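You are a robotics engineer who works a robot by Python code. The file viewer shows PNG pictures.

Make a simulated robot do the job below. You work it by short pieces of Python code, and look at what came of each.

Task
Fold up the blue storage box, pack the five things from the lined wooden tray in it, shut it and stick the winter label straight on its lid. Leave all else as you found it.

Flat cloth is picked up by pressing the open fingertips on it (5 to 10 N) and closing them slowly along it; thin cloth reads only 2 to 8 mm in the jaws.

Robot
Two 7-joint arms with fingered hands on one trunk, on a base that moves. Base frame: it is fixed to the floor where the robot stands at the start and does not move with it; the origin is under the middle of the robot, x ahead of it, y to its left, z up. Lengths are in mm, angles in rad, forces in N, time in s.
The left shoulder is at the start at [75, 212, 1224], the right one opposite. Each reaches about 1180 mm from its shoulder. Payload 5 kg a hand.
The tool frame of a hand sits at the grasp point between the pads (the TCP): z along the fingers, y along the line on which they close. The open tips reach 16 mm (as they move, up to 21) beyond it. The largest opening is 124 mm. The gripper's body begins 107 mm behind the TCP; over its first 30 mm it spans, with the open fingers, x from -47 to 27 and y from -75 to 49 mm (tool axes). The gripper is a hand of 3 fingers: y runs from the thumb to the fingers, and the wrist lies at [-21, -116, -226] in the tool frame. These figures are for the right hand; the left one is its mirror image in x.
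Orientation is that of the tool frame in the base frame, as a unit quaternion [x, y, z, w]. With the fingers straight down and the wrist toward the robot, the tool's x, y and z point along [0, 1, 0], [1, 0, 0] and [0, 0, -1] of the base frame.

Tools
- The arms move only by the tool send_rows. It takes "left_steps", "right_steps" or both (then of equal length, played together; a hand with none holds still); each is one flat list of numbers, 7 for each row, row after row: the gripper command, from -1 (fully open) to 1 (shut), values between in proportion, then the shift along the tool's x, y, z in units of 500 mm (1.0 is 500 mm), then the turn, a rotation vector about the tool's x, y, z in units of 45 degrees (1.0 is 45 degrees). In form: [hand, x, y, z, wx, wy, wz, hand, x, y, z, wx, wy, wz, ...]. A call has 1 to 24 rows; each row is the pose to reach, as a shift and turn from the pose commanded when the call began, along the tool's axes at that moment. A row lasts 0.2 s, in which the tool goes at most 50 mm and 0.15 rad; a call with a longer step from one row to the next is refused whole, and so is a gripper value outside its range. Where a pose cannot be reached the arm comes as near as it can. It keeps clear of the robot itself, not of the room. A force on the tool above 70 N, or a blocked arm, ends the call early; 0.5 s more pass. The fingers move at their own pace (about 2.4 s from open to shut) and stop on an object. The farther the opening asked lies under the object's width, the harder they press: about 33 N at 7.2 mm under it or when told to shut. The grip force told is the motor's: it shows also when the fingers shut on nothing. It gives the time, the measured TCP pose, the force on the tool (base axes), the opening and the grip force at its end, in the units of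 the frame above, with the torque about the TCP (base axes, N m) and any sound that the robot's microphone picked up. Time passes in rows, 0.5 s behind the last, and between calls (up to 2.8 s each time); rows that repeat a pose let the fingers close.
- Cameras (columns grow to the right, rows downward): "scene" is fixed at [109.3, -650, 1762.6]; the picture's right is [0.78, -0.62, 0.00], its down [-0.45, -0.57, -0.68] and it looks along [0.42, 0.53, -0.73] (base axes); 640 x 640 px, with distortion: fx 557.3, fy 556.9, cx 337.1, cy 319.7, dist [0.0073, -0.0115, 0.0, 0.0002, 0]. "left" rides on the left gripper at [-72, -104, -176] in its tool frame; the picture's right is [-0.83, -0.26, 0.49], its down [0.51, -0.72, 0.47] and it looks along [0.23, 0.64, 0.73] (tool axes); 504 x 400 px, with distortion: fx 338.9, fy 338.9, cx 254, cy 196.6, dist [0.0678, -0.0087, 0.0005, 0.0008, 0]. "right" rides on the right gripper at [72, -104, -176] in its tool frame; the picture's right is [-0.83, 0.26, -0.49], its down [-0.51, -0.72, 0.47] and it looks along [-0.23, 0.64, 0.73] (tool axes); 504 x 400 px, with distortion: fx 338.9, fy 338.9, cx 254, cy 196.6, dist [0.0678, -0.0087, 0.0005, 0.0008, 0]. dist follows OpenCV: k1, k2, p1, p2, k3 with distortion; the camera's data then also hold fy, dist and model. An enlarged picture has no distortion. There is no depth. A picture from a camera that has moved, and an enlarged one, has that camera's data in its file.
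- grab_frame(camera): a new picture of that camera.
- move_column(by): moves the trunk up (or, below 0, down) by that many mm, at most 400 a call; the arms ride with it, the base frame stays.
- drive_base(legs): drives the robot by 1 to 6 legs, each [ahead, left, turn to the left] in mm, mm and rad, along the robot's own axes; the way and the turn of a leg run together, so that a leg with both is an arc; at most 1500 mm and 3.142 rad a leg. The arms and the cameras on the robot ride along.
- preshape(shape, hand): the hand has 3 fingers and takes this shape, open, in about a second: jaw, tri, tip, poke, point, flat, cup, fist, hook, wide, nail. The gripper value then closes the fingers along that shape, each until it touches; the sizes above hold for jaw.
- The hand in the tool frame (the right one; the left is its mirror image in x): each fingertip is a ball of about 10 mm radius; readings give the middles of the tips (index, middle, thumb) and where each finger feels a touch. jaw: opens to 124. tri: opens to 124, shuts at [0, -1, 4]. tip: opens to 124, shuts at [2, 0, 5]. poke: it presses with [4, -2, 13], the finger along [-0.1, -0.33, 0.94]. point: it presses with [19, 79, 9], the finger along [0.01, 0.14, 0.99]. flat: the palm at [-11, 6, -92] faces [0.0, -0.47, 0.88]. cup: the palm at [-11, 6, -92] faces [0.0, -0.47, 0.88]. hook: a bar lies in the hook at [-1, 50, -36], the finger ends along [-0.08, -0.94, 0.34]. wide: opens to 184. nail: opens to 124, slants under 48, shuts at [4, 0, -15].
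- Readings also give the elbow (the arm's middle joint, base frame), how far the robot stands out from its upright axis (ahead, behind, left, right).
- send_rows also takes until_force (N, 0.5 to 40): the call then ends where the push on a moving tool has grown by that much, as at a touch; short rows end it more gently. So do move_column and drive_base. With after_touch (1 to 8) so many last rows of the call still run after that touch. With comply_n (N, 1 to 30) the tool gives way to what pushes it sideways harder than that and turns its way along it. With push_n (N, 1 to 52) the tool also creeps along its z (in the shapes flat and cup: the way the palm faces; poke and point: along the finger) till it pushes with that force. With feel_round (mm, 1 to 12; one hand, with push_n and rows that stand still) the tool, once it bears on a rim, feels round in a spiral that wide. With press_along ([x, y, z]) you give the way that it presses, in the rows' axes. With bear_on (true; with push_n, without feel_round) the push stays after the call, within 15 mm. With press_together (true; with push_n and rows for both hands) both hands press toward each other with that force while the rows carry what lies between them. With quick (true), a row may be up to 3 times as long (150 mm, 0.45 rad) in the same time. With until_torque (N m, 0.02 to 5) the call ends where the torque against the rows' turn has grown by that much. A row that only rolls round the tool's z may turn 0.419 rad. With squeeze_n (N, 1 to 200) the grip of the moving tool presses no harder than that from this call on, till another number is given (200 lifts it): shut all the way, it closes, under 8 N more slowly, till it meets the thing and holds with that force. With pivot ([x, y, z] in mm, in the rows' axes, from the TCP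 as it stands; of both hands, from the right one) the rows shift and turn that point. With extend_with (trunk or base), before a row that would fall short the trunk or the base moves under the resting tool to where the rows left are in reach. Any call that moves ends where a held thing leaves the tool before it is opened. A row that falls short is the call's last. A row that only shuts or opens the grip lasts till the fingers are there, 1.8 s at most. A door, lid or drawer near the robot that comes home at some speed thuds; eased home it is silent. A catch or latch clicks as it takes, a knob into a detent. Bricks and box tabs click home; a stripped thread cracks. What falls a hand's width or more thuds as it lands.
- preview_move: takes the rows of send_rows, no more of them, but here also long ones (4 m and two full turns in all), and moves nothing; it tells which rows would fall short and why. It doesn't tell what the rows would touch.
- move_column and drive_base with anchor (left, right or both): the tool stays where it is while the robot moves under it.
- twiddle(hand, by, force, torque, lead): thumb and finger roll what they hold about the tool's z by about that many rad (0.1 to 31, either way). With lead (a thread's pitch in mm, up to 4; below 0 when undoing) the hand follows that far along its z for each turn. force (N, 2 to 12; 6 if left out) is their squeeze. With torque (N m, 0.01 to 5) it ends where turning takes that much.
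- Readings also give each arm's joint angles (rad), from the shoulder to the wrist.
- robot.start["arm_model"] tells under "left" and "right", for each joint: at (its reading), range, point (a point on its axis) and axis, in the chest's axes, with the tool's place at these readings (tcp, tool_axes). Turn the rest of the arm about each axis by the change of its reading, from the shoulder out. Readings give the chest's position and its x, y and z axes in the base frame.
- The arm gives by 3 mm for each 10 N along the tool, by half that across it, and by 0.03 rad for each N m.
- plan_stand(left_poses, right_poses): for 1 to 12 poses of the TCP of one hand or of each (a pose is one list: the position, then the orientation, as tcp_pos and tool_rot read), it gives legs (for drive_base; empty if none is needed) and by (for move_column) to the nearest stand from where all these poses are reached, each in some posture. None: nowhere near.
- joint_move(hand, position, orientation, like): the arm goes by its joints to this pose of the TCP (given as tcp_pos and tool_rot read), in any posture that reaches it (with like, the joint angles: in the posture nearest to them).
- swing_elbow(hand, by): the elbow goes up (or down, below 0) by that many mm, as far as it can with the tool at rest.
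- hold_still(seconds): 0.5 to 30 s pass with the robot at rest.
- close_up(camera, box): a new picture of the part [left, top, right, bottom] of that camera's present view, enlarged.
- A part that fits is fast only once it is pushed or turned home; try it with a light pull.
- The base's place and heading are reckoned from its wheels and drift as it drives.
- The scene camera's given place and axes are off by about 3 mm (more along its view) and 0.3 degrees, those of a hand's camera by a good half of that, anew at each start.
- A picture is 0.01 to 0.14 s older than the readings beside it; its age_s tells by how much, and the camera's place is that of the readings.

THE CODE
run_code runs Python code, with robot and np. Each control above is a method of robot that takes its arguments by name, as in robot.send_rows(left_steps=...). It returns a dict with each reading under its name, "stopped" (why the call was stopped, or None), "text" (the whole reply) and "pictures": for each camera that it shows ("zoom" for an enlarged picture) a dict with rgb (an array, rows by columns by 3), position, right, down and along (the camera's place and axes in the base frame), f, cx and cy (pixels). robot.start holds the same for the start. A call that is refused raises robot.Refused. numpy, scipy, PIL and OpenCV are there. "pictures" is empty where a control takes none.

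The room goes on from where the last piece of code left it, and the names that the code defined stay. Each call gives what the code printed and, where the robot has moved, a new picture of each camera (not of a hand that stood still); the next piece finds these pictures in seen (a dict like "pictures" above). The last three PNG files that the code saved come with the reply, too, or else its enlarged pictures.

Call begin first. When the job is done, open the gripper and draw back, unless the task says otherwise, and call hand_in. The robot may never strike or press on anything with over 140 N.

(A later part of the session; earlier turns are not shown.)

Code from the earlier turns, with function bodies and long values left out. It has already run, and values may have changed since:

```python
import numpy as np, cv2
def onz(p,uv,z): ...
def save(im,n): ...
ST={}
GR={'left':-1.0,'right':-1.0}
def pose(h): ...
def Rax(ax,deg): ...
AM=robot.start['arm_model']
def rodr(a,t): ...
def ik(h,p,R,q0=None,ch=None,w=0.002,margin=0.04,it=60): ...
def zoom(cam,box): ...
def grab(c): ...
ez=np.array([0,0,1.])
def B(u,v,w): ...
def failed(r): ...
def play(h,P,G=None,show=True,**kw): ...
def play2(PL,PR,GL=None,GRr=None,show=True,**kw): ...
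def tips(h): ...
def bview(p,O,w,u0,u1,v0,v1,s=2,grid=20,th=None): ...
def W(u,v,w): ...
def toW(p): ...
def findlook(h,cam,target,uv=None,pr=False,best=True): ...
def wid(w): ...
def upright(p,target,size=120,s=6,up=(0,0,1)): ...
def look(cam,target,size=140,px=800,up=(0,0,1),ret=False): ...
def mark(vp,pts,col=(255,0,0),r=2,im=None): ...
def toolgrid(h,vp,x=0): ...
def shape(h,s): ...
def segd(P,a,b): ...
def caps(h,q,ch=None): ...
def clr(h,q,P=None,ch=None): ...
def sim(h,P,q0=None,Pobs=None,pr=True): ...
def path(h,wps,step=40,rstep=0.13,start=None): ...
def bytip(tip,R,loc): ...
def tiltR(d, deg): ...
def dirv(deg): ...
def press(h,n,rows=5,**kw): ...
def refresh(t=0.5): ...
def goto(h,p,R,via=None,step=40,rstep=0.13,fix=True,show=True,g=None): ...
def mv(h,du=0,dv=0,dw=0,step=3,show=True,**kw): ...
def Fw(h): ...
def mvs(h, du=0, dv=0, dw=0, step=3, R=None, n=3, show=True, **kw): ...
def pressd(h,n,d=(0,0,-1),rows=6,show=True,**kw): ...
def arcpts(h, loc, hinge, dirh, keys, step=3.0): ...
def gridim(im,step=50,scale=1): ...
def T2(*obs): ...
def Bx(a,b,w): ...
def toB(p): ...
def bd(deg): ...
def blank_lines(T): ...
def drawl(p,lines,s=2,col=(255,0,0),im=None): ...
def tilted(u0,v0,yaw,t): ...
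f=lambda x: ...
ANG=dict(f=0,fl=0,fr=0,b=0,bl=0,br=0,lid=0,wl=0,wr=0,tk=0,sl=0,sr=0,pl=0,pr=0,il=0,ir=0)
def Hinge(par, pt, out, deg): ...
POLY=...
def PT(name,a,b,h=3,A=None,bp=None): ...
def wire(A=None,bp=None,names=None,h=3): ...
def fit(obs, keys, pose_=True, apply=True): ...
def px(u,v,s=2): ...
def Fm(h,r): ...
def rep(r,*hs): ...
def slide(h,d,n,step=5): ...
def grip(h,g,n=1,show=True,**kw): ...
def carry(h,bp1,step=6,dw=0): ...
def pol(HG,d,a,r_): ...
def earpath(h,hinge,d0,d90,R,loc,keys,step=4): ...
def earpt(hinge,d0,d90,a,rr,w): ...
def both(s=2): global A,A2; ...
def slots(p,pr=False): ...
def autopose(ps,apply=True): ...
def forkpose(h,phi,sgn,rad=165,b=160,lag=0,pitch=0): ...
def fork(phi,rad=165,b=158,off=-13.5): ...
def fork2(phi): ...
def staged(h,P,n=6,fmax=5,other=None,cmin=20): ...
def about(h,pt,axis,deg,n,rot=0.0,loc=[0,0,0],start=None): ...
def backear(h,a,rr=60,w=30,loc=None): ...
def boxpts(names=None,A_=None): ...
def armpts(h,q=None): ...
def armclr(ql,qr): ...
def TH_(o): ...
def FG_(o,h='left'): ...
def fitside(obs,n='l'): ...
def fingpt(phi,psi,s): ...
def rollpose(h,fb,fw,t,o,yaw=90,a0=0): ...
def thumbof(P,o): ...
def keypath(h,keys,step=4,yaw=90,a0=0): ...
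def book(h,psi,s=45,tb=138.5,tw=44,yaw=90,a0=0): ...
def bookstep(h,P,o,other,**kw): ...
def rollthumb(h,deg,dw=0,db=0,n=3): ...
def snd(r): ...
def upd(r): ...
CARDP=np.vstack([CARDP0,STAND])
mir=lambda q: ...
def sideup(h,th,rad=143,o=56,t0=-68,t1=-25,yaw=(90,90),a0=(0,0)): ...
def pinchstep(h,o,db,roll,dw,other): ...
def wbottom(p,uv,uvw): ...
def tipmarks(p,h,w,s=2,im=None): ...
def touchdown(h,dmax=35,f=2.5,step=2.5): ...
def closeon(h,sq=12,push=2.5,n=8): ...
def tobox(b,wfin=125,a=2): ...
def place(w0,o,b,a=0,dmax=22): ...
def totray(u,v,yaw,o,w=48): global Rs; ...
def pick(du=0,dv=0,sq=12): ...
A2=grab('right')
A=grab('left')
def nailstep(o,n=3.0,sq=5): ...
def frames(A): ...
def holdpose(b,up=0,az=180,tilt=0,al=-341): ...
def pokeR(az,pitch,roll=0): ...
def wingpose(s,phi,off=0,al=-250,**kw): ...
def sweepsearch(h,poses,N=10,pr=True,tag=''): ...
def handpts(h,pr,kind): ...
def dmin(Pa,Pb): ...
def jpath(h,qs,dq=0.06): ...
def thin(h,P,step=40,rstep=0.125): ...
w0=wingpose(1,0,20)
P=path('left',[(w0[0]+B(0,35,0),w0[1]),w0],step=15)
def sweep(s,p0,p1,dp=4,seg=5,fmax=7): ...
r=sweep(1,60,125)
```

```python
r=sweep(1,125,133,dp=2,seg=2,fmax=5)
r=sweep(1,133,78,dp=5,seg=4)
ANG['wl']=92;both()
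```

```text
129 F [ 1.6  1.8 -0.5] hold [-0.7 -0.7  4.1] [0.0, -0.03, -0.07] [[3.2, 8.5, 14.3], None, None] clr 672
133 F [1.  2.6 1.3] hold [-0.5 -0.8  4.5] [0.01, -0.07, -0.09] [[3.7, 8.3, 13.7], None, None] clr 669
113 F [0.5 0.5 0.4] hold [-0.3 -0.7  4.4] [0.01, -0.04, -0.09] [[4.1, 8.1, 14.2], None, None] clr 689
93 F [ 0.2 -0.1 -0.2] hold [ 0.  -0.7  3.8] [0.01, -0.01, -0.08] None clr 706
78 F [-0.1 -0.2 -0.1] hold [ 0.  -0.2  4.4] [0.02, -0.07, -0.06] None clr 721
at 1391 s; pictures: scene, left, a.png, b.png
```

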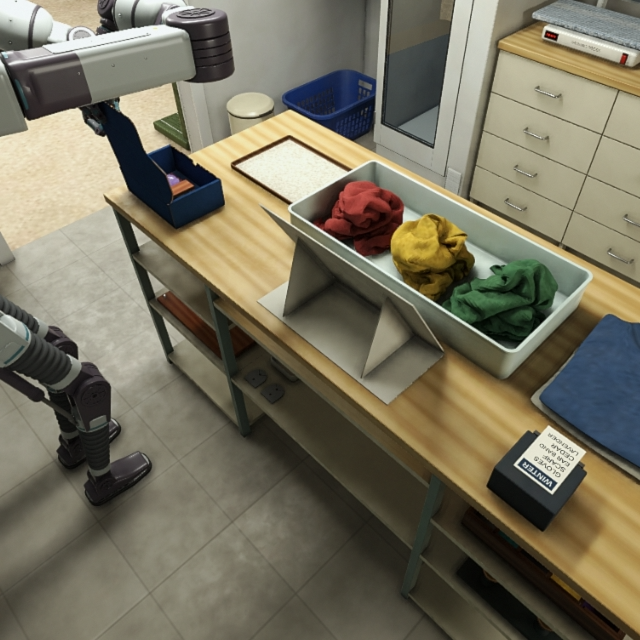

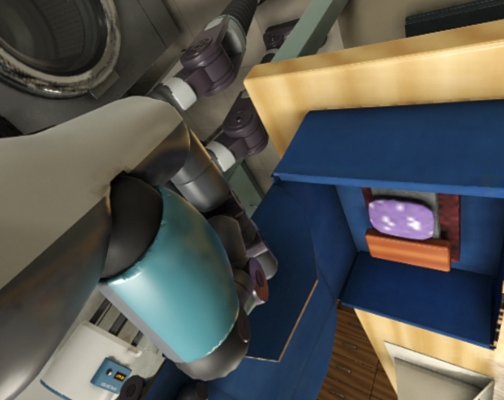

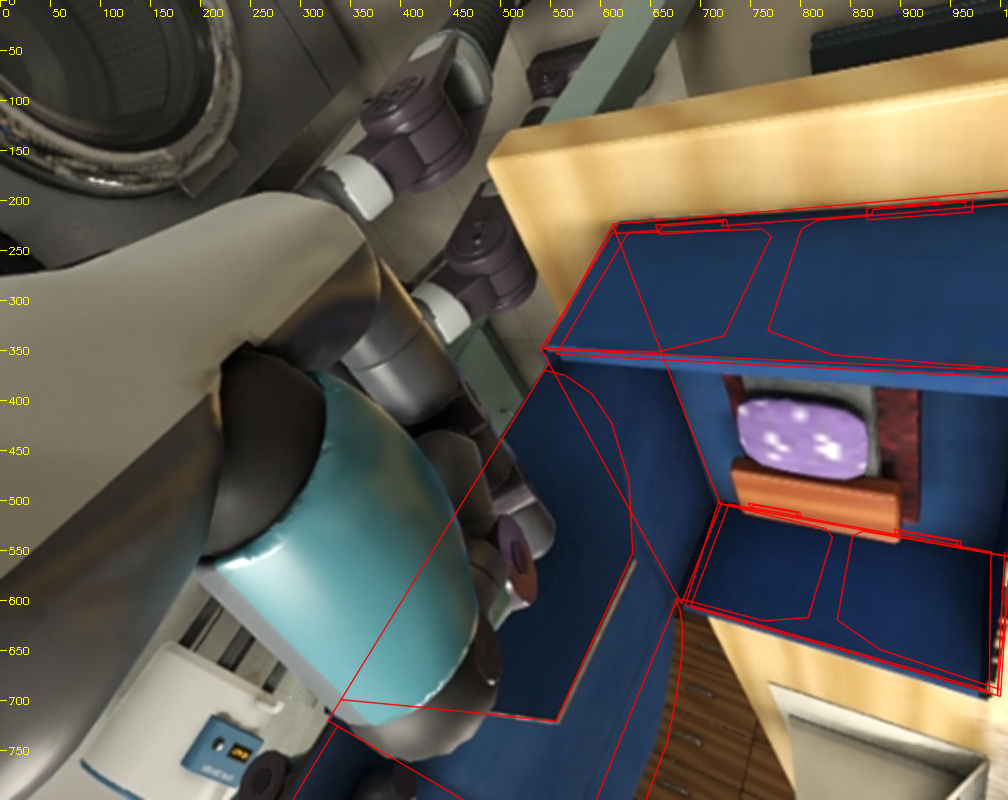

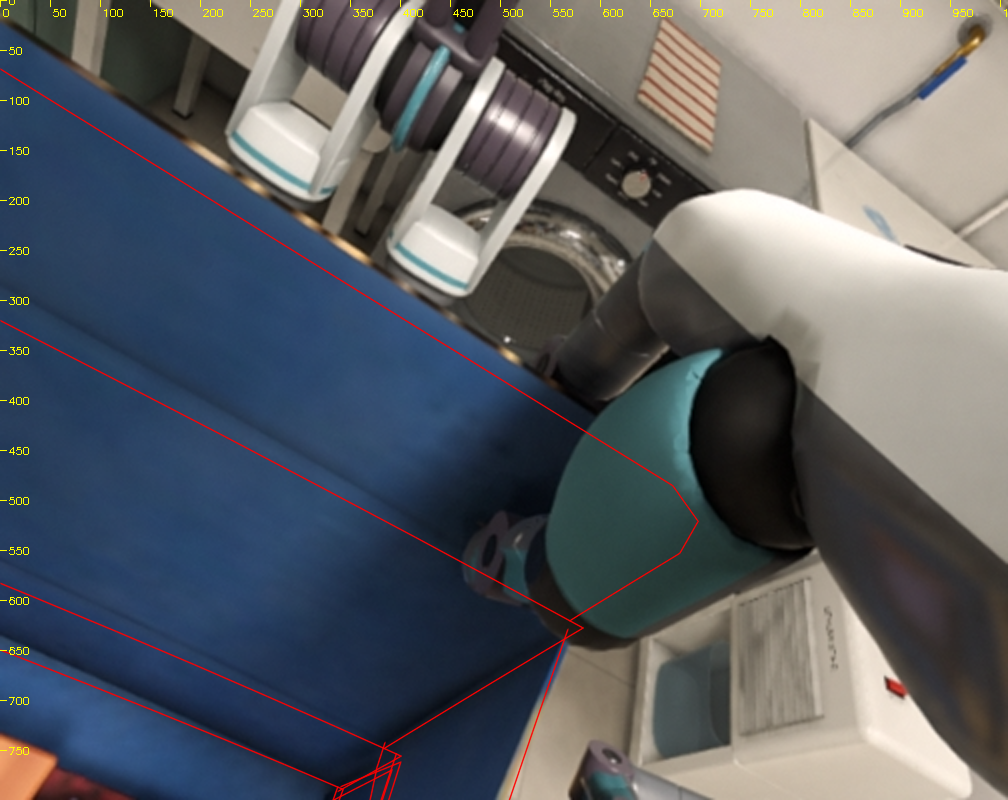

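```python
ANG['wl']=95
p,R=pose('left');r=goto('left',p+B(-10,110,20),R,step=20)
r=grip('right',wid(50),n=3)
P=path('right',[holdpose(72,100,tilt=-4)],step=10);r,ok=staged('right',P,n=6,fmax=2.5)
def shifted(P,sh): return [(p+sh,R) for p,R in P]
CARD0=CARDP.copy()
for back,left in ((0,0),(100,0),(0,130),(80,130)):
    sh=B(back,-left,0);CARDP=CARD0+sh
    for roll,pitch in ((-40,12),(0,12),(-40,30),(0,35),(60,20)):
        kw=dict(roll=roll,pitch=pitch,az0=62,az1=110)
        res=sweepsearch('right',shifted([wingpose(-1,0,20,**kw)]+[wingpose(-1,ph,**kw) for ph in range(0,136,15)],sh),N=6,pr=False)
        res=[x for x in res if x[3]>50]
        for x in res[:1]: print((back,left,roll,pitch),[round(float(v),2) for v in x[:4]],x[4].round(2),x[5].round(2))
CARDP=CARD0;print(ST['right_joint angles'],ST['left_joint angles'])
```

```text
> right_touch: [[8.9, 1.1, 4.0], [-13.3, 0.9, 3.3], [1.2, -1.8, 4.3]]
left tcp [-51.  251.7 199.4] tips [[-47.4, 248.5, 194.0], [-57.9, 304.4, 222.4], [-42.6, 301.1, 207.4]] F [-0.4  0.2 -0. ] w 0.2 clr (778, 'upper')
right tcp [-101.6   72.4  262.1] tips [[-137.5, 64.6, 259.0], [-135.6, 87.3, 259.8], [-67.4, 72.3, 257.0]] F [-0.1  0.1  0.9] w 49.6 clr (248, 'upper')
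  gf 0.2
6 / 11 F [0.  0.5 0.2] []  272
11 / 11 F [ 0.2 -0.3  0.5] []  293
(100, 0, 0, 35) [9.83, 0.09, 0.1, 108.0] [ 0.46  0.56 -0.35  2.31  0.86 -1.89  2.88] [ 0.84  0.46 -0.6   1.87  1.1  -1.92  2.11]
(80, 130, 0, 35) [10.0, 0.14, 0.13, 126.0] [ 0.4   1.14 -0.4   2.31  1.2  -1.4   2.88] [ 0.86  0.82 -0.68  1.92  1.34 -1.72  2.03]
(80, 130, 60, 20) [7.29, 0.06, 0.14, 92.0] [ 1.83  1.45 -2.44  2.36  2.74  0.58  0.33] [ 1.76  1.13 -2.13  1.89  2.71 -0.36  0.18]
[1.859, 0.216, -1.588, 1.726, 2.342, -1.604, -1.625] [1.508, 1.347, -1.688, 1.78, 2.354, -1.368, 2.176]
at 1399 s; pictures: scene, right, left
```

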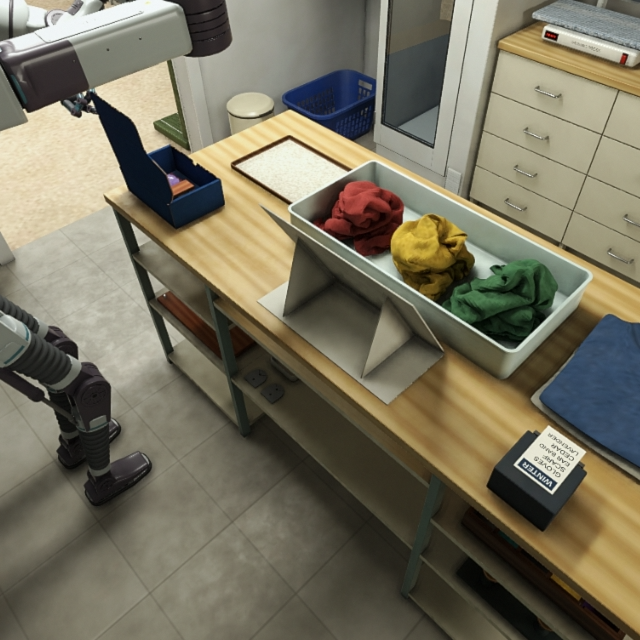

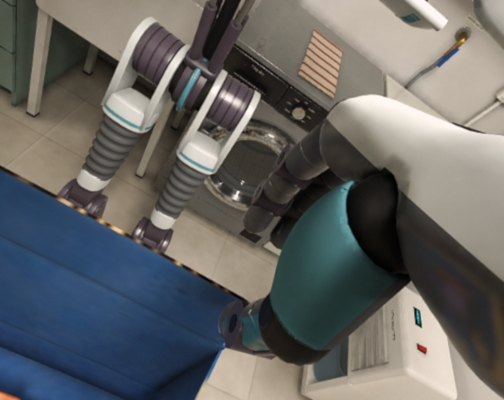

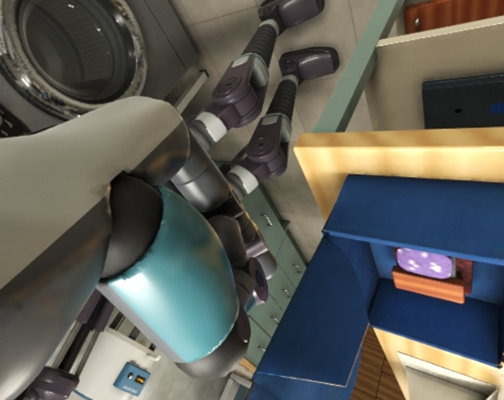

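```python
def chain(h,poses,q,ch=None):
    lim=np.array(AM[h]['range']);q,e,a=ik(h,*poses[0],np.array(q,float),margin=0.12,it=100);q0=q.copy();me=max(e,a*200);mm=9;ms=0;c=(999,)
    for p,R in poses[1:]:
        qq=q;q,e,a=ik(h,p,R,q,margin=0.03);me=max(me,e,a*200);mm=min(mm,(q-lim[:,0]).min(),(lim[:,1]-q).min());ms=max(ms,np.abs(q-qq).max());c=min(c,clr(h,q))
    return round(me,1),round(float(mm),2),round(float(ms),2),c,q0.round(2),q.round(2)
for back,left in ((0,0),(80,0),(0,130),(80,130)):
    sh=B(back,-left,0);CARDP=CARD0+sh
    for roll,pitch,seed in ((-40,12,2.5),(-40,25,2.5),(-60,20,2.3),(-110,25,-2.8),(-130,30,-2.5)):
        kw=dict(roll=roll,pitch=pitch,az0=62,az1=110)
        print((back,left,roll,pitch),*chain('right',shifted([wingpose(-1,0,20,**kw)]+[wingpose(-1,ph,**kw) for ph in range(0,136,15)],sh),[1.6,1.3,-1.82,2.21,2.25,-0.9,seed]))
CARDP=CARD0
```

```text
(0, 0, -40, 12) 0.1 0.15 0.14 (45, 'fore2') [ 1.76  1.29 -2.19  2.33  2.02 -0.43  2.88] [ 1.71  0.78 -1.95  1.79  2.39 -1.18  2.27]
(0, 0, -40, 25) 22.9 0.03 0.11 (108, 'fore2') [ 2.04  1.16 -2.45  2.27  2.18 -0.51  2.88] [ 1.96  0.67 -2.21  1.87  2.38 -1.06  2.4 ]
(0, 0, -60, 20) 0.0 0.14 0.12 (57, 'fore2') [ 1.95  1.2  -2.37  2.26  2.45 -0.52  2.88] [ 1.85  0.66 -2.14  1.72  2.59 -1.26  2.49]
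(0, 0, -110, 25) 0.0 0.15 0.13 (-55, 'fore2') [ 0.71  1.24 -1.07  2.1   2.66 -0.83 -2.88] [ 1.14  0.65 -1.23  1.52  2.47 -1.71 -2.74]
(0, 0, -130, 30) 0.2 0.14 0.13 (-54, 'fore2') [ 0.49  1.22 -0.87  2.11  2.74 -0.76 -2.64] [ 1.04  0.65 -1.11  1.52  2.5  -1.65 -2.38]
(80, 0, -40, 12) 0.0 0.17 0.12 (41, 'fore2') [ 1.57  1.22 -1.9   2.16  2.11 -0.56  2.85] [ 1.59  0.71 -1.76  1.56  2.35 -1.36  2.25]
(80, 0, -40, 25) 9.4 0.05 0.12 (111, 'fore2') [ 2.09  1.01 -2.45  2.15  2.3  -0.51  2.88] [ 1.92  0.6  -2.16  1.63  2.44 -1.18  2.3 ]
(80, 0, -60, 20) 0.2 0.14 0.12 (56, 'fore2') [ 1.83  1.13 -2.18  2.08  2.52 -0.64  2.87] [ 1.77  0.58 -2.03  1.47  2.58 -1.43  2.46]
(80, 0, -110, 25) 0.0 0.14 0.13 (-39, 'fore2') [ 0.96  1.15 -1.25  1.93  2.72 -0.89 -2.87] [ 1.3   0.55 -1.38  1.24  2.56 -1.8  -2.86]
(80, 0, -130, 30) 0.0 0.14 0.13 (-40, 'fore2') [ 0.71  1.13 -0.98  1.94  2.74 -0.83 -2.57] [ 1.17  0.55 -1.19  1.25  2.55 -1.76 -2.45]
(0, 130, -40, 12) 0.0 0.34 0.1 (59, 'fore2') [ 1.52  1.55 -1.9   2.21  2.26 -0.74  2.51] [ 1.61  1.   -1.82  1.77  2.31 -1.38  2.16]
(0, 130, -40, 25) 1.7 0.12 0.12 (115, 'fore2') [ 2.14  1.49 -2.45  2.25  2.03 -0.82  2.88] [ 2.    0.89 -2.27  1.86  2.33 -1.2   2.25]
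(0, 130, -60, 20) 0.0 0.21 0.1 (58, 'fore2') [ 1.57  1.5  -1.91  2.14  2.39 -0.9   2.79] [ 1.65  0.92 -1.86  1.71  2.37 -1.52  2.5 ]
(0, 130, -110, 25) 0.0 0.03 0.16 (-9, 'fore2') [ 0.09  1.25 -0.33  1.97  2.6  -1.17 -2.86] [ 0.94  0.75 -0.89  1.5   2.38 -1.98 -2.71]
(0, 130, -130, 30) 0.0 0.09 0.15 (-9, 'fore2') [ 0.02  1.26 -0.31  1.97  2.74 -1.08 -2.64] [ 0.84  0.72 -0.77  1.49  2.41 -1.92 -2.33]
(80, 130, -40, 12) 0.0 0.46 0.11 (64, 'fore2') [ 1.54  1.42 -1.84  2.05  2.33 -0.79  2.51] [ 1.61  0.87 -1.8   1.53  2.35 -1.48  2.1 ]
(80, 130, -40, 25) 0.1 0.13 0.1 (108, 'fore2') [ 1.74  1.37 -1.97  2.09  2.09 -0.88  2.88] [ 1.74  0.86 -1.9   1.63  2.22 -1.43  2.28]
(80, 130, -60, 20) 0.0 0.21 0.1 (63, 'fore2') [ 1.6   1.36 -1.88  1.97  2.46 -0.95  2.79] [ 1.66  0.8  -1.85  1.46  2.41 -1.62  2.43]
(80, 130, -110, 25) 0.1 0.03 0.23 (-6, 'fore2') [ 0.61  1.24 -0.82  1.8   2.69 -1.18 -2.88] [ 1.25  0.69 -1.29  1.22  2.52 -1.98 -2.91]
(80, 130, -130, 30) 0.2 0.03 0.13 (0, 'fore2') [ 0.39  1.18 -0.57  1.81  2.72 -1.12 -2.56] [ 1.07  0.65 -0.97  1.21  2.47 -1.98 -2.44]
at 1399 s; pictures: none, as the robot has not moved
```

```python
def flappinch(lam,th,T,b=0,d=40):
    A_=dict(ANG);A_['lid']=lam+90-ANG['b'];A_['tk']=th
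    return bytip(PT('tk',-326-d,b,1.5,A=A_),tiltR(bd(0),T),[0,-0.5,4.2])
def flappush(lam,th,T,d,b=0,o=88,off=0):
    A_=dict(ANG);A_['lid']=lam+90-ANG['b'];A_['tk']=th
    return bytip(PT('tk',-326-d,b,-10-off,A=A_),tiltR(bd(0),T),FG_(o))
def backpose(off=0,w=62,tilt=30,b=0):
    R=Rax(bd(90),-tilt)@tiltR(bd(90),0)
    th=np.array([0,-72,2.]);mi=np.array([-16,72,5.]);d=R@(mi-th);yaw=np.degrees(np.arctan2(d@bd(0),d@bd(90)))
    R=Rax(ez,yaw)@R
    return bytip(Bx(-83-w*np.sin(np.radians(90-ANG['b']))-10-off,b-72,w),R,th)
bp_=backpose();print(bp_[1].round(2),[toB(bp_[0]+bp_[1]@np.array(x,float)).round(1) for x in([0,-72,2],[-16,72,5],[9,71,4])])
for back,left in ((0,130),(50,130),(100,130)):
    sh=B(back,-left,0);CARDP=CARD0+sh;print(back,left)
    kw=dict(roll=-40,pitch=20,az0=62,az1=110)
    print(' Rsweep',*chain('right',shifted([wingpose(-1,0,20,**kw)]+[wingpose(-1,ph,**kw) for ph in range(0,136,15)],sh),[1.6,1.3,-1.82,2.21,2.25,-0.9,2.5]))
    print(' Rback',*chain('right',shifted([backpose(40,120),backpose()],sh),[1.6,0.6,-1.6,2.0,2.0,-1.2,-0.3]))
    Fp=[holdpose(-72,90,az=0,tilt=-4),holdpose(-72,0,az=0,tilt=-4),flappinch(-4,0,-4)]+[flappinch(-4-11*t,95*t,-4+59*t) for t in np.linspace(0.1,1,10)]
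    print(' LF',*chain('left',shifted(Fp,sh),[1.5,0.6,-1.6,2.0,2.2,-1.3,1.4]))
    Cp=[flappush(20+48*t,63+43*t,-30+45*t,50) for t in np.linspace(0,1,8)]
    print(' LC',*chain('left',shifted(Cp,sh),[1.5,0.6,-1.6,2.0,2.2,-1.3,1.4]))
CARDP=CARD0
```

```text
[[-0.84 -0.23  0.49]
 [-0.2   0.97  0.11]
 [-0.5   0.   -0.87]] [array([-96.8, -72. ,  62. ]), array([-96.8,  72.8,  67.4]), array([-118.7,   69.5,   55.8])]
0 130
 Rsweep 0.0 0.22 0.09 (83, 'fore2') [ 1.6   1.53 -1.91  2.24  2.07 -0.81  2.78] [ 1.66  1.   -1.84  1.83  2.2  -1.37  2.3 ]
 Rback 31.6 0.19 0.13 (150, 'fore2') [ 1.71  0.98 -2.22  2.39  0.32 -0.46  0.18] [ 1.58  0.95 -2.15  2.32  0.2  -0.5   0.22]
 LF 0.1 0.07 0.18 (409, 'cam') [ 2.2   0.18 -1.82  2.33  1.15 -1.58  2.2 ] [ 1.91  0.41 -1.88  1.86  1.92 -1.35  1.36]
 LC 0.0 0.2 0.15 (416, 'cam') [ 1.92  0.19 -2.19  2.36  0.34 -1.89  2.33] [ 1.86  0.34 -2.08  1.93  1.03 -1.14  1.79]
50 130
 Rsweep 0.0 0.24 0.09 (86, 'fore2') [ 1.61  1.45 -1.88  2.14  2.12 -0.83  2.77] [ 1.66  0.92 -1.82  1.68  2.23 -1.43  2.25]
 Rback 1.4 0.29 0.17 (165, 'fore2') [ 1.34  1.06 -1.73  2.39  0.62 -0.63 -0.22] [ 1.31  0.99 -1.76  2.23  0.61 -0.53 -0.27]
 LF 0.2 0.16 0.17 (409, 'cam') [ 2.17  0.22 -1.83  2.25  1.1  -1.54  2.08] [ 1.89  0.39 -1.86  1.73  1.93 -1.4   1.26]
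 LC 0.0 0.29 0.14 (416, 'cam') [ 1.87  0.28 -2.13  2.28  0.27 -1.79  2.18] [ 1.8   0.36 -2.    1.8   1.06 -1.15  1.64]
100 130
 Rsweep 0.0 0.26 0.09 (90, 'fore2') [ 1.62  1.36 -1.86  2.03  2.18 -0.86  2.75] [ 1.66  0.84 -1.81  1.53  2.26 -1.49  2.2 ]
 Rback 0.1 0.39 0.17 (181, 'fore2') [ 1.36  1.02 -1.68  2.29  0.77 -0.6  -0.34] [ 1.33  0.95 -1.72  2.12  0.79 -0.5  -0.41]
 LF 0.2 0.26 0.17 (409, 'cam') [ 2.14  0.26 -1.83  2.16  1.07 -1.49  1.97] [ 1.86  0.36 -1.84  1.58  1.93 -1.45  1.16]
 LC 0.0 0.39 0.14 (416, 'cam') [ 1.86  0.33 -2.09  2.19  0.25 -1.68  2.11] [ 1.79  0.34 -1.98  1.67  1.1  -1.11  1.53]
at 1399 s; pictures: none, as the robot has not moved
```

```python
r=mvs('right',dw=35,step=15)
print(ST['stands out'],ST['robot x, y, heading'],ST['left_elbow'],ST['right_elbow'])
Ar=grab('right')
for uv in [(200,215),(250,245),(150,240),(40,110)]: print(uv,onz(Ar,uv,0).round())
z=zoom('right',[60,0,360,280])
```

```text
right tcp [-107.6   74.   399. ] tips [[-143.6, 66.5, 395.7], [-141.5, 89.2, 396.4], [-73.5, 73.5, 394.1]] F [-0.   0.4  0.2] w 49.6 clr (308, 'upper')
[659.0, 260.0, 748.0, 340.0] [63.6, 604.7, 0.118] [140.4, 1286.8, 1311.8] [589.8, 387.8, 1402.1]
(200, 215) [-473.  820.    0.]
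(250, 245) [-501. 1125.   -0.]
(150, 240) [-201.  699.    0.]
(40, 110) [-443.  -37.    0.]
at 1401 s; pictures: scene, right, 1319_zoom.png
```

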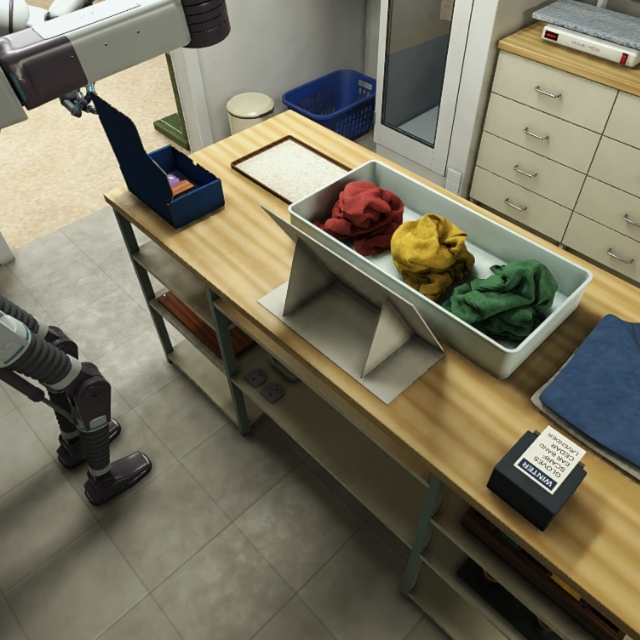

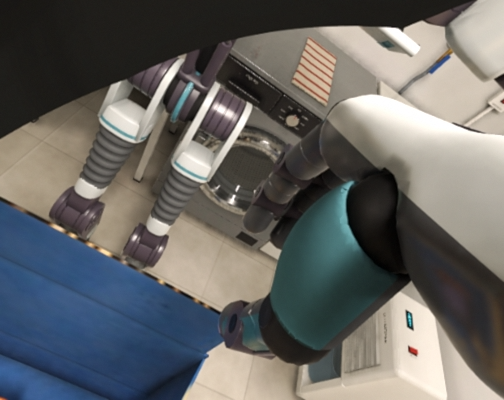

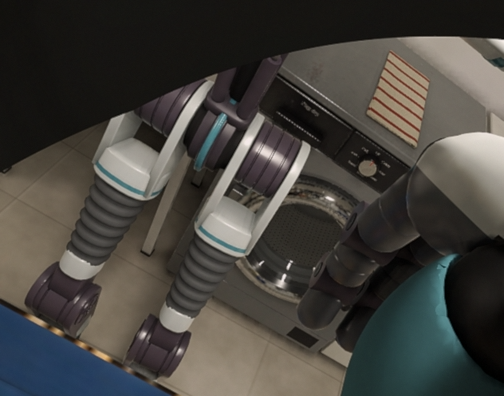

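```python
r=upd(robot.drive_base(legs=[[-80,130,0]]));print(r['stopped'],ST['robot x, y, heading'],ST['stands out'])
both()
```

```text
None [-37.1, 728.5, 0.115] [660.0, 260.0, 746.0, 343.0]
at 1403 s; pictures: scene, right, left, a.png, b.png
```

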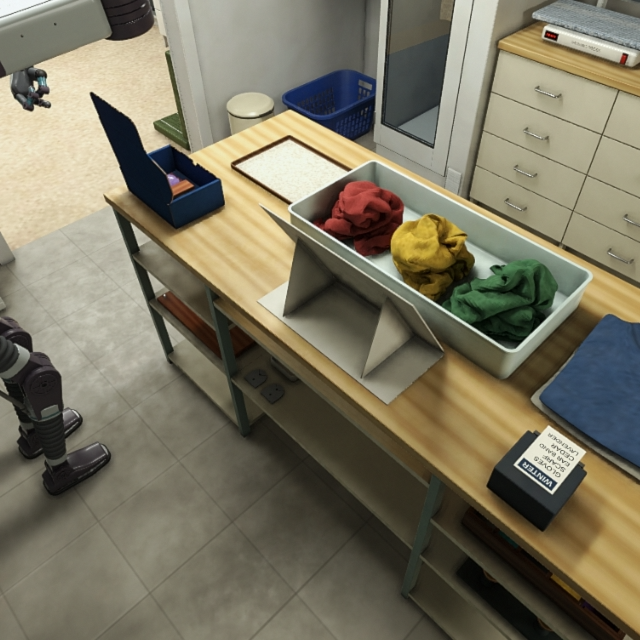

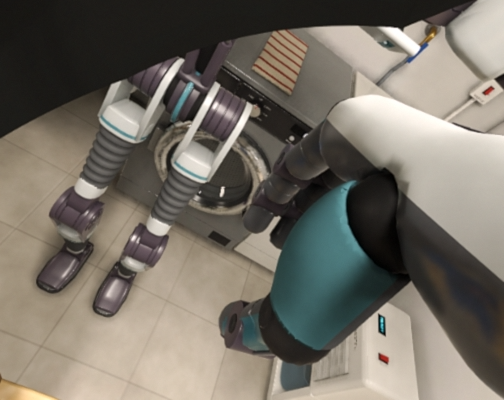

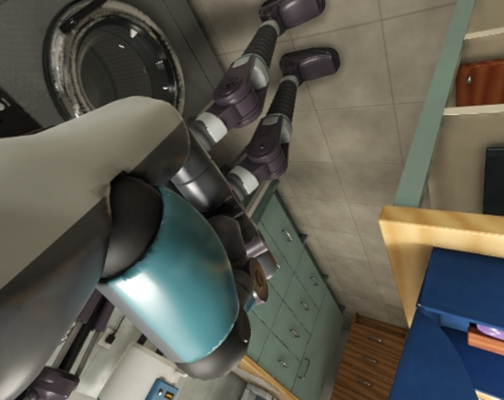

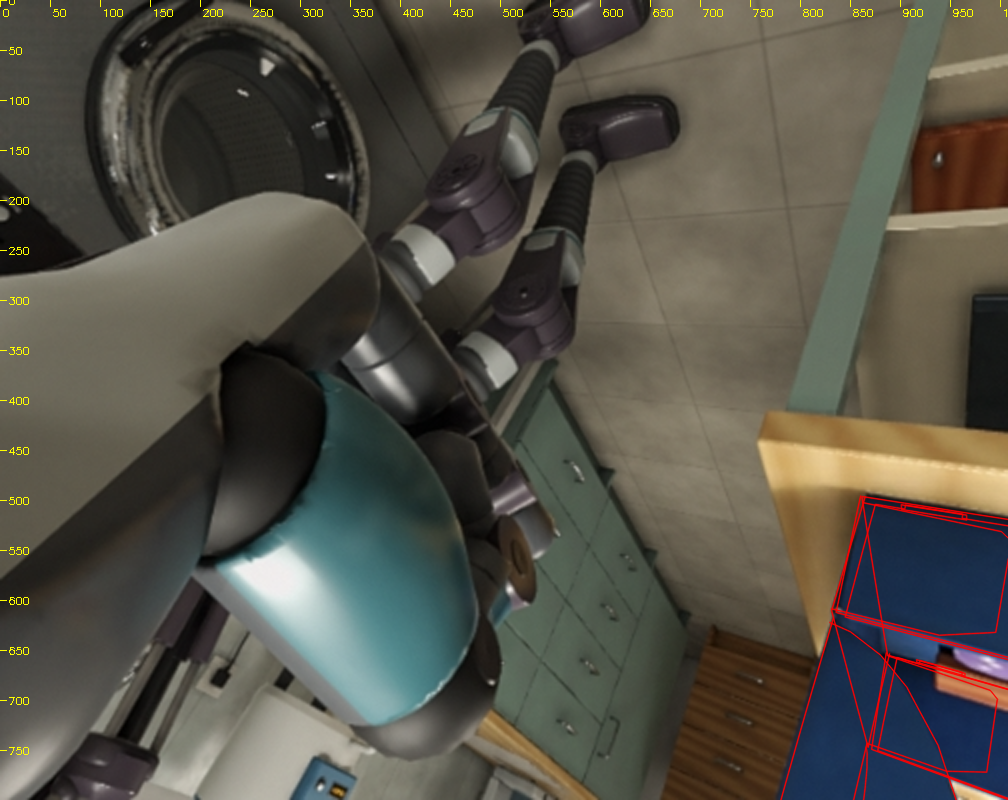

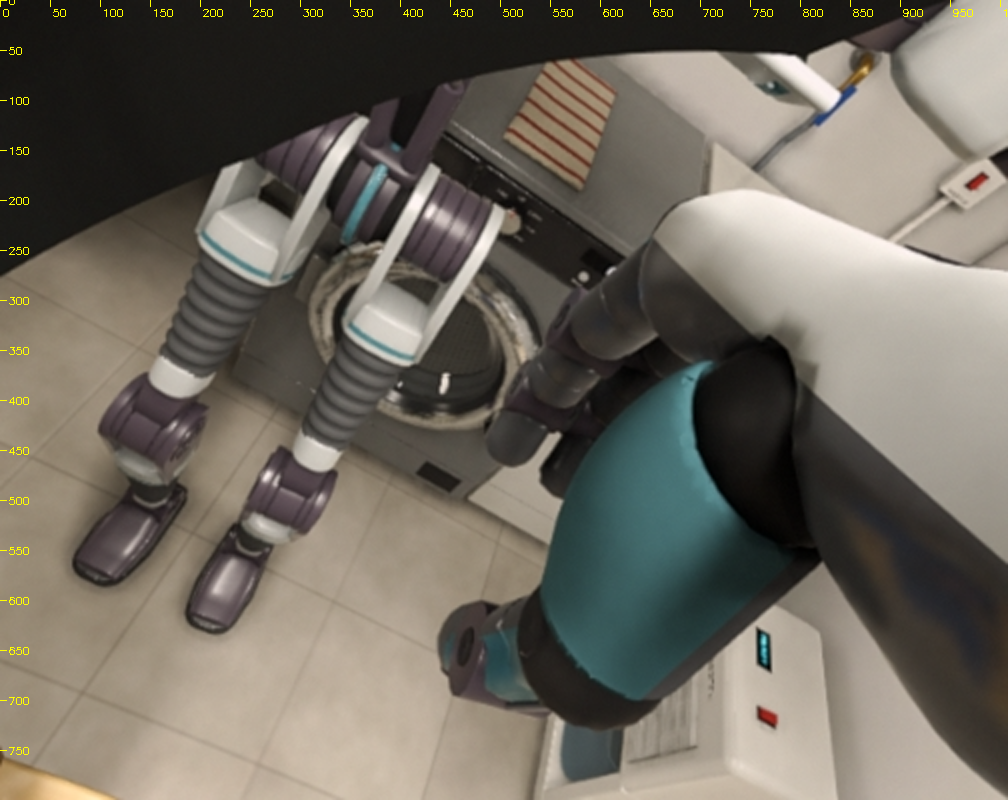

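```python
LIDP=boxpts(['lid','tk','wl','wr']);BOXP=boxpts()
WP=dict(roll=-40,pitch=20,az0=62,az1=110)
def chkpath(h,P,Q,kind,n=10,qo=None):
    o='left' if h=='right' else 'right';qo=ST[o+'_joint angles'] if qo is None else qo;w=[999,999,999,(999,),(999,),(999,)]
    for i in range(0,len(P),2):
        hp=handpts(h,P[i],kind);w[0]=min(w[0],dmin(hp,BOXP));w[1]=min(w[1],dmin(hp,CARDP));w[2]=min(w[2],(hp[:,2].min()-800).round())
        w[3]=min(w[3],clr(h,Q[i]));w[4]=min(w[4],clr(h,Q[i],BOXP));w[5]=min(w[5],armclr(Q[i],qo) if h=='left' else armclr(qo,Q[i]))
    print(h,'hand-box',w[0],'hand-card',w[1],'low',w[2],'arm-card',w[3],'arm-box',w[4],'arms',w[5],'tcp',[toB(P[i][0]).round().tolist() for i in np.linspace(0,len(P)-1,6).astype(int)])
def qpath(h,P,q0=None):
    q=np.array(ST[h+'_joint angles'] if q0 is None else q0);Q=[];me=0
    for p,R in P: q,e,a=ik(h,p,R,q,margin=0.02);Q.append(q);me=max(me,e,200*a)
    print('maxerr',round(me,1),q.round(2));return Q
w0=wingpose(-1,0,20);w0o=(w0[0]+B(0,-60,130),w0[1])
q1r,e,a=ik('right',*w0o,np.array([1.62,1.36,-1.86,2.03,2.18,-0.86,2.75]));print(q1r,e)
P1=path('right',[(Bx(-60,-120,410),tiltR(bd(140),0))]);Q1=qpath('right',P1);chkpath('right',P1,Q1,'jaw')
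P2,Q2=jpath('right',[Q1[-1],q1r],0.02);chkpath('right',P2,Q2,'poke')
HL=holdpose(-72,az=0,tilt=-4);HLu=holdpose(-72,110,az=0,tilt=-4)
q1l,e,a=ik('left',*HLu,np.array([2.14,0.26,-1.83,2.16,1.07,-1.49,1.97]));print(q1l,e)
p,R=pose('left');P3=path('left',[(Bx(-100,330,380),R),(Bx(-100,150,400),tiltR(bd(-40),-20)),HLu]);Q3=qpath('left',P3);chkpath('left',P3,Q3,'jaw',qo=q1r)
```

```text
[ 1.8   1.54 -1.76  2.09  2.26 -1.14  2.81] 0.0011462503003294665
maxerr 0.0 [ 1.93  0.88 -1.59  1.76  2.32 -1.63 -1.53]
right hand-box 71.2 hand-card 376.8 low 385.0 arm-card (304, 'fore2') arm-box (158, 'hand') arms (293, 'upper', 'upper') tcp [[-173.0, 170.0, 400.0], [-159.0, 134.0, 401.0], [-130.0, 61.0, 404.0], [-116.0, 25.0, 405.0], [-88.0, -47.0, 408.0], [-60.0, -120.0, 410.0]]
right hand-box 57.8 hand-card 125.6 low 259.0 arm-card (135, 'cam') arm-box (112, 'hand') arms (293, 'upper', 'upper') tcp [[-61.0, -121.0, 409.0], [-112.0, -159.0, 395.0], [-145.0, -163.0, 390.0], [-144.0, -163.0, 377.0], [-126.0, -187.0, 348.0], [-127.0, -240.0, 303.0]]
[ 2.16  0.25 -1.8   2.19  1.12 -1.53  1.99] 0.0012548672313968704
maxerr 135.0 [ 0.56 -0.38 -0.57  2.33  2.56  1.99  2.98]
left hand-box 41.3 hand-card 425.7 low 181.0 arm-card (491, 'hand') arm-box (57, 'hand') arms (219, 'fore2', 'upper') tcp [[-125.0, 375.0, 235.0], [-100.0, 315.0, 382.0], [-100.0, 262.0, 388.0], [-100.0, 210.0, 393.0], [-100.0, 157.0, 399.0], [-107.0, -72.0, 374.0]]
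at 1403 s; pictures: none, as the robot has not moved
```

```python
r=play('right',P1+[P1[-1]]*2,show=False);rep(r,'right');print(ST['right_joint angles'])
r=shape('right','poke')
P2,Q2=jpath('right',[np.array(ST['right_joint angles']),q1r],0.02);chkpath('right',P2,Q2,'poke')
PP=thin('right',P2);print(len(PP))
r,ok=staged('right',PP,n=12,fmax=4,cmin=50);print(ST['right_joint angles'])
if ok: r=goto('right',*w0o)
p,R=pose('left');P3=path('left',[(Bx(-90,330,400),R)]);Q3=qpath('left',P3);chkpath('left',P3,Q3,'jaw')
q1l,e,a=ik('left',*holdpose(-72,140,az=0,tilt=-4),q1l)
P4,Q4=jpath('left',[Q3[-1],q1l],0.02);chkpath('left',P4,Q4,'jaw')
```

```text
right tcp [ -62.4 -118.8  411.5] tips [[-94.6, -101.7, 405.8], [-78.5, -85.6, 406.7], [-36.3, -141.2, 408.9]] F [ 0.8 -0.5  0.2] w 49.8 clr (304, 'fore2')
[1.927, 0.887, -1.574, 1.761, 2.32, -1.635, -1.525]
right hand-box 57.7 hand-card 124.2 low 258.0 arm-card (133, 'cam') arm-box (111, 'hand') arms (293, 'upper', 'upper') tcp [[-63.0, -121.0, 410.0], [-114.0, -159.0, 396.0], [-146.0, -163.0, 390.0], [-144.0, -162.0, 378.0], [-126.0, -186.0, 348.0], [-127.0, -240.0, 302.0]]
44
12 / 44 F [ 0.  0. -0.] []  275
24 / 44 F [ 0.5 -0.4  0. ] []  240
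36 / 44 F [-0.3  0.1 -0.2] []  191
44 / 44 F [ 0.2 -0.2 -0.2] []  135
[2.155, 1.536, -2.108, 2.084, 2.267, -1.141, 2.805]
right tcp [-127.  -239.1  302.3] tips [[-123.0, -239.2, 297.8], [-156.3, -279.9, 332.7], [-141.7, -285.5, 317.9]] F [-0.4 -0.1 -0.3] w 0.4 clr (133, 'cam')
maxerr 0.0 [ 1.75  1.3  -1.53  1.86  2.46 -1.53  2.53]
left hand-box 224.3 hand-card 836.1 low 178.0 arm-card (923, 'hand') arm-box (309, 'hand') arms (293, 'upper', 'upper') tcp [[-125.0, 377.0, 232.0], [-118.0, 368.0, 266.0], [-111.0, 358.0, 300.0], [-104.0, 349.0, 333.0], [-97.0, 339.0, 366.0], [-90.0, 330.0, 400.0]]
left hand-box 36.7 hand-card 433.6 low 340.0 arm-card (469, 'hand') arm-box (122, 'hand') arms (230, 'cam', 'wrist') tcp [[-89.0, 323.0, 398.0], [-85.0, 240.0, 382.0], [-82.0, 160.0, 374.0], [-81.0, 84.0, 376.0], [-87.0, 8.0, 388.0], [-109.0, -72.0, 404.0]]
at 1420 s; pictures: scene, right
```

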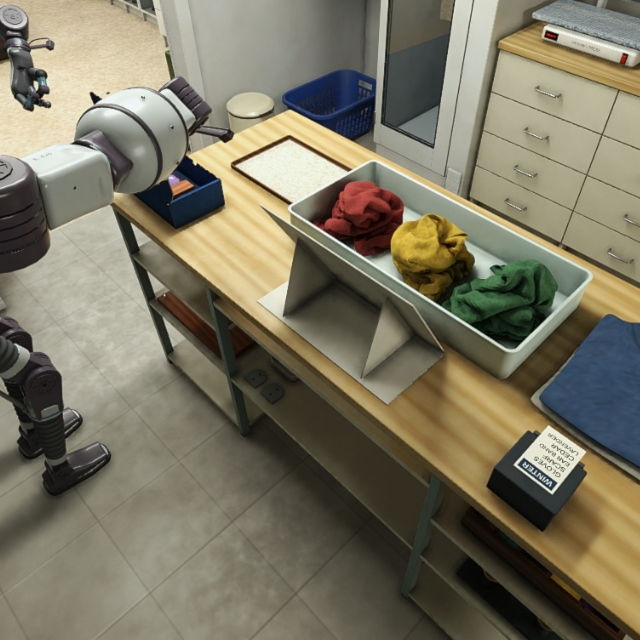

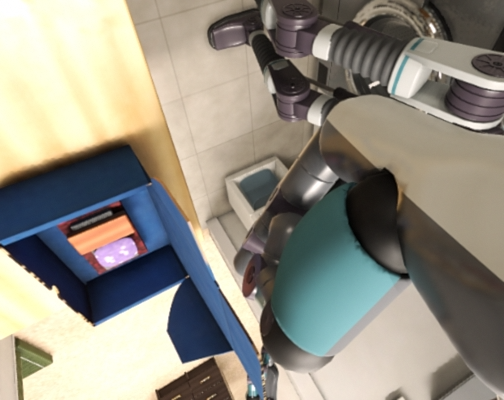

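```python
r=shape('left','jaw');GR['left']=wid(50)
p,R=pose('left');r=goto('left',Bx(-90,330,440),R,fix=False)
q1l,e,a=ik('left',*holdpose(-72,160,az=0,tilt=-4),q1l)
P4,Q4=jpath('left',[np.array(ST['left_joint angles']),q1l],0.02);chkpath('left',P4,Q4,'jaw')
PP=thin('left',P4);r,ok=staged('left',PP,n=12,fmax=4);print(ST['left_joint angles'])
if ok: r=goto('left',*holdpose(-72,95,az=0,tilt=-4))
both()
```

```text
left tcp [-88.2 327.3 440.5] tips [[-104.5, 328.7, 409.0], [-122.3, 326.0, 422.9], [-65.3, 318.3, 466.4]] F [-0.4 -0.   0.3] w 50.6 clr (922, 'hand')
left hand-box 64.0 hand-card 439.9 low 377.0 arm-card (479, 'hand') arm-box (148, 'hand') arms (237, 'cam', 'wrist') tcp [[-87.0, 320.0, 438.0], [-82.0, 238.0, 419.0], [-79.0, 159.0, 408.0], [-80.0, 83.0, 406.0], [-88.0, 7.0, 413.0], [-110.0, -72.0, 424.0]]
12 / 22 F [-0.  -0.4  0.2] []  668
22 / 22 F [-0.1 -0.5  0.2] []  477
[2.133, 0.272, -1.66, 2.173, 1.162, -1.63, 1.904]
left tcp [-104.4  -72.   360.6] tips [[-69.9, -79.4, 357.9], [-69.3, -56.7, 358.3], [-139.6, -72.1, 354.6]] F [ 0.2 -0.1 -0.5] w 50.6 clr (450, 'hand')
at 1432 s; pictures: scene, left, a.png, b.png
```

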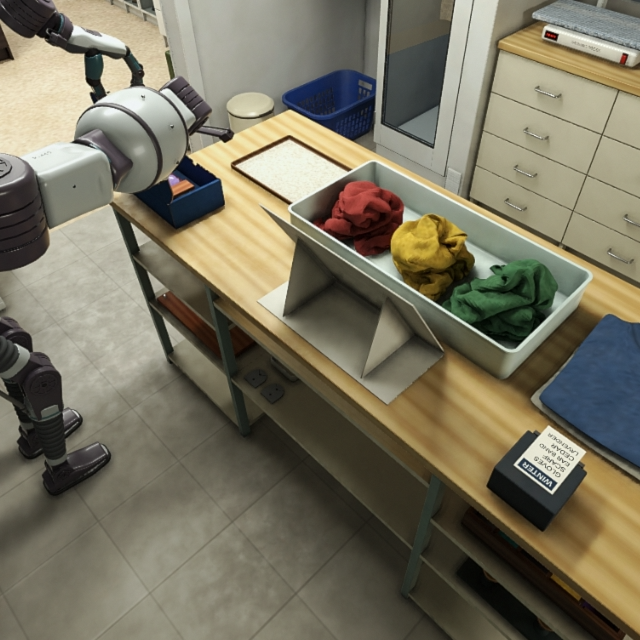

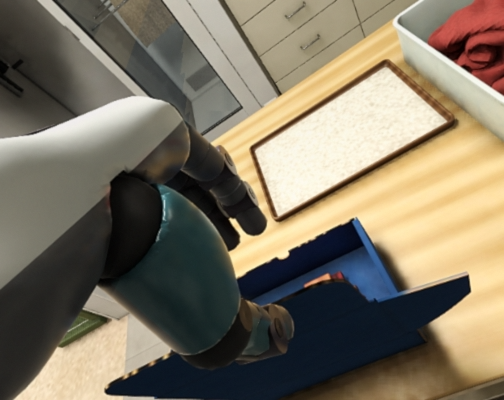

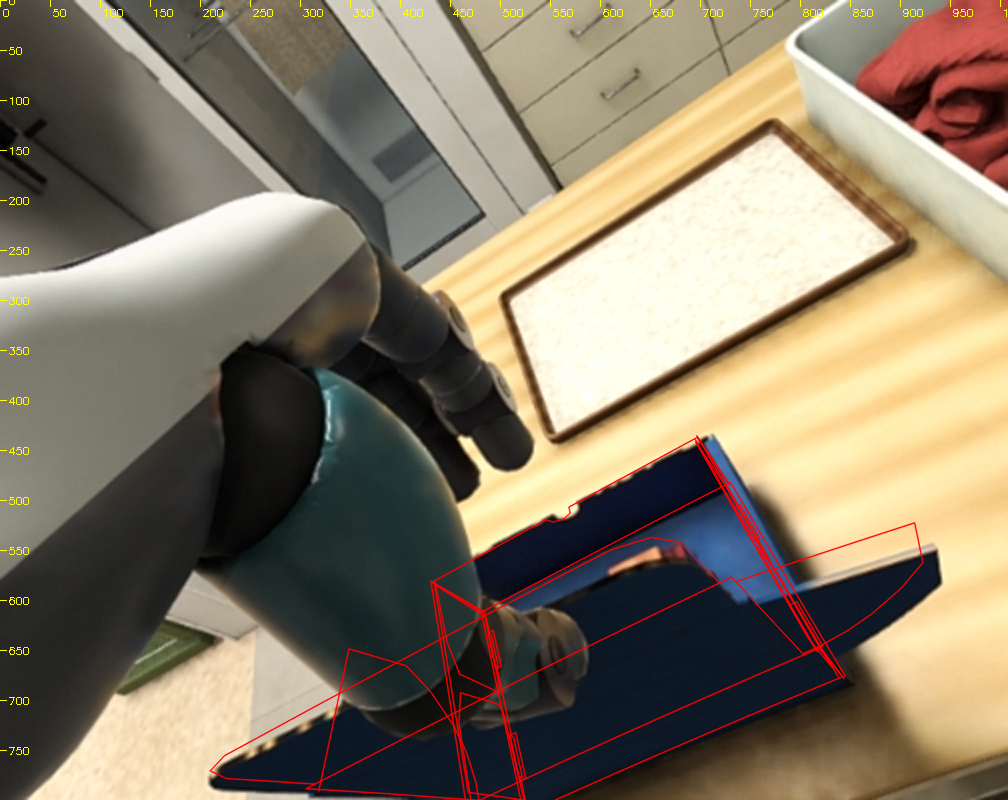

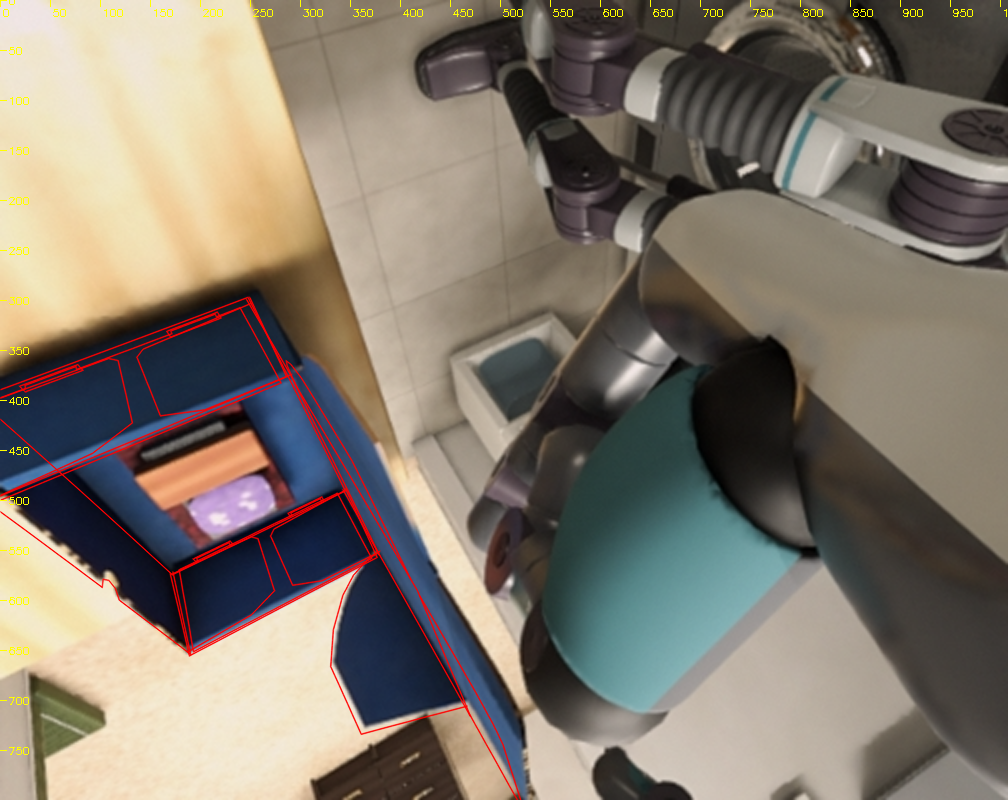

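```python
print(POLY['sr'],POLY['base'])
obs=[(A,'f',(164,-125),px(707,439)),(A,'f',(153,0),px(569,517)),(A,'base',(-82,-128,0),px(853,683)),(A,'wr',(-293,-190),px(935,546)),(A,'lid',(-326,-115.5,0),px(737,603)),(A,'tk',(-394,104,1.5),px(211,781)),
     (A2,'base',(-82,-128,0),px(258,290)),(A2,'f',(153,0),px(110,572)),(A2,'wl',(-293,190),px(365,726)),(A2,'f',(164,125),px(190,650))]
fit(obs,['lid'])
save(gridim(drawl(A,wire())),'a.png');save(gridim(drawl(A2,wire())),'b.png')
```

```text
[[(82.5, -127), (82.5, -210), (-82.5, -210), (-82.5, -127)]] [[(81.5, 127), (81.5, -127), (-81.5, -127), (-81.5, 127), (81.5, 127)], [(27, 119), (60, 119), (60, 124.5), (27, 124.5), (27, 119)], [(27, -119), (60, -119), (60, -124.5), (27, -124.5), (27, -119)], [(-27, 119), (-60, 119), (-60, 124.5), (-27, 124.5), (-27, 119)], [(-27, -119), (-60, -119), (-60, -124.5), (-27, -124.5), (-27, -119)]]
pose [ 22.7 146.3  -1.1] {'lid': -1.1} res mm [-0.1  1.7  0.6  2.1  1.2  3.9 -3.5 -2.   5.8 -0.4 -1.9  1.2 -0.7 -1.3  0.4  1.7 -1.8  5.2 -1.9  1.3]
at 1432 s; pictures: a.png, b.png
```

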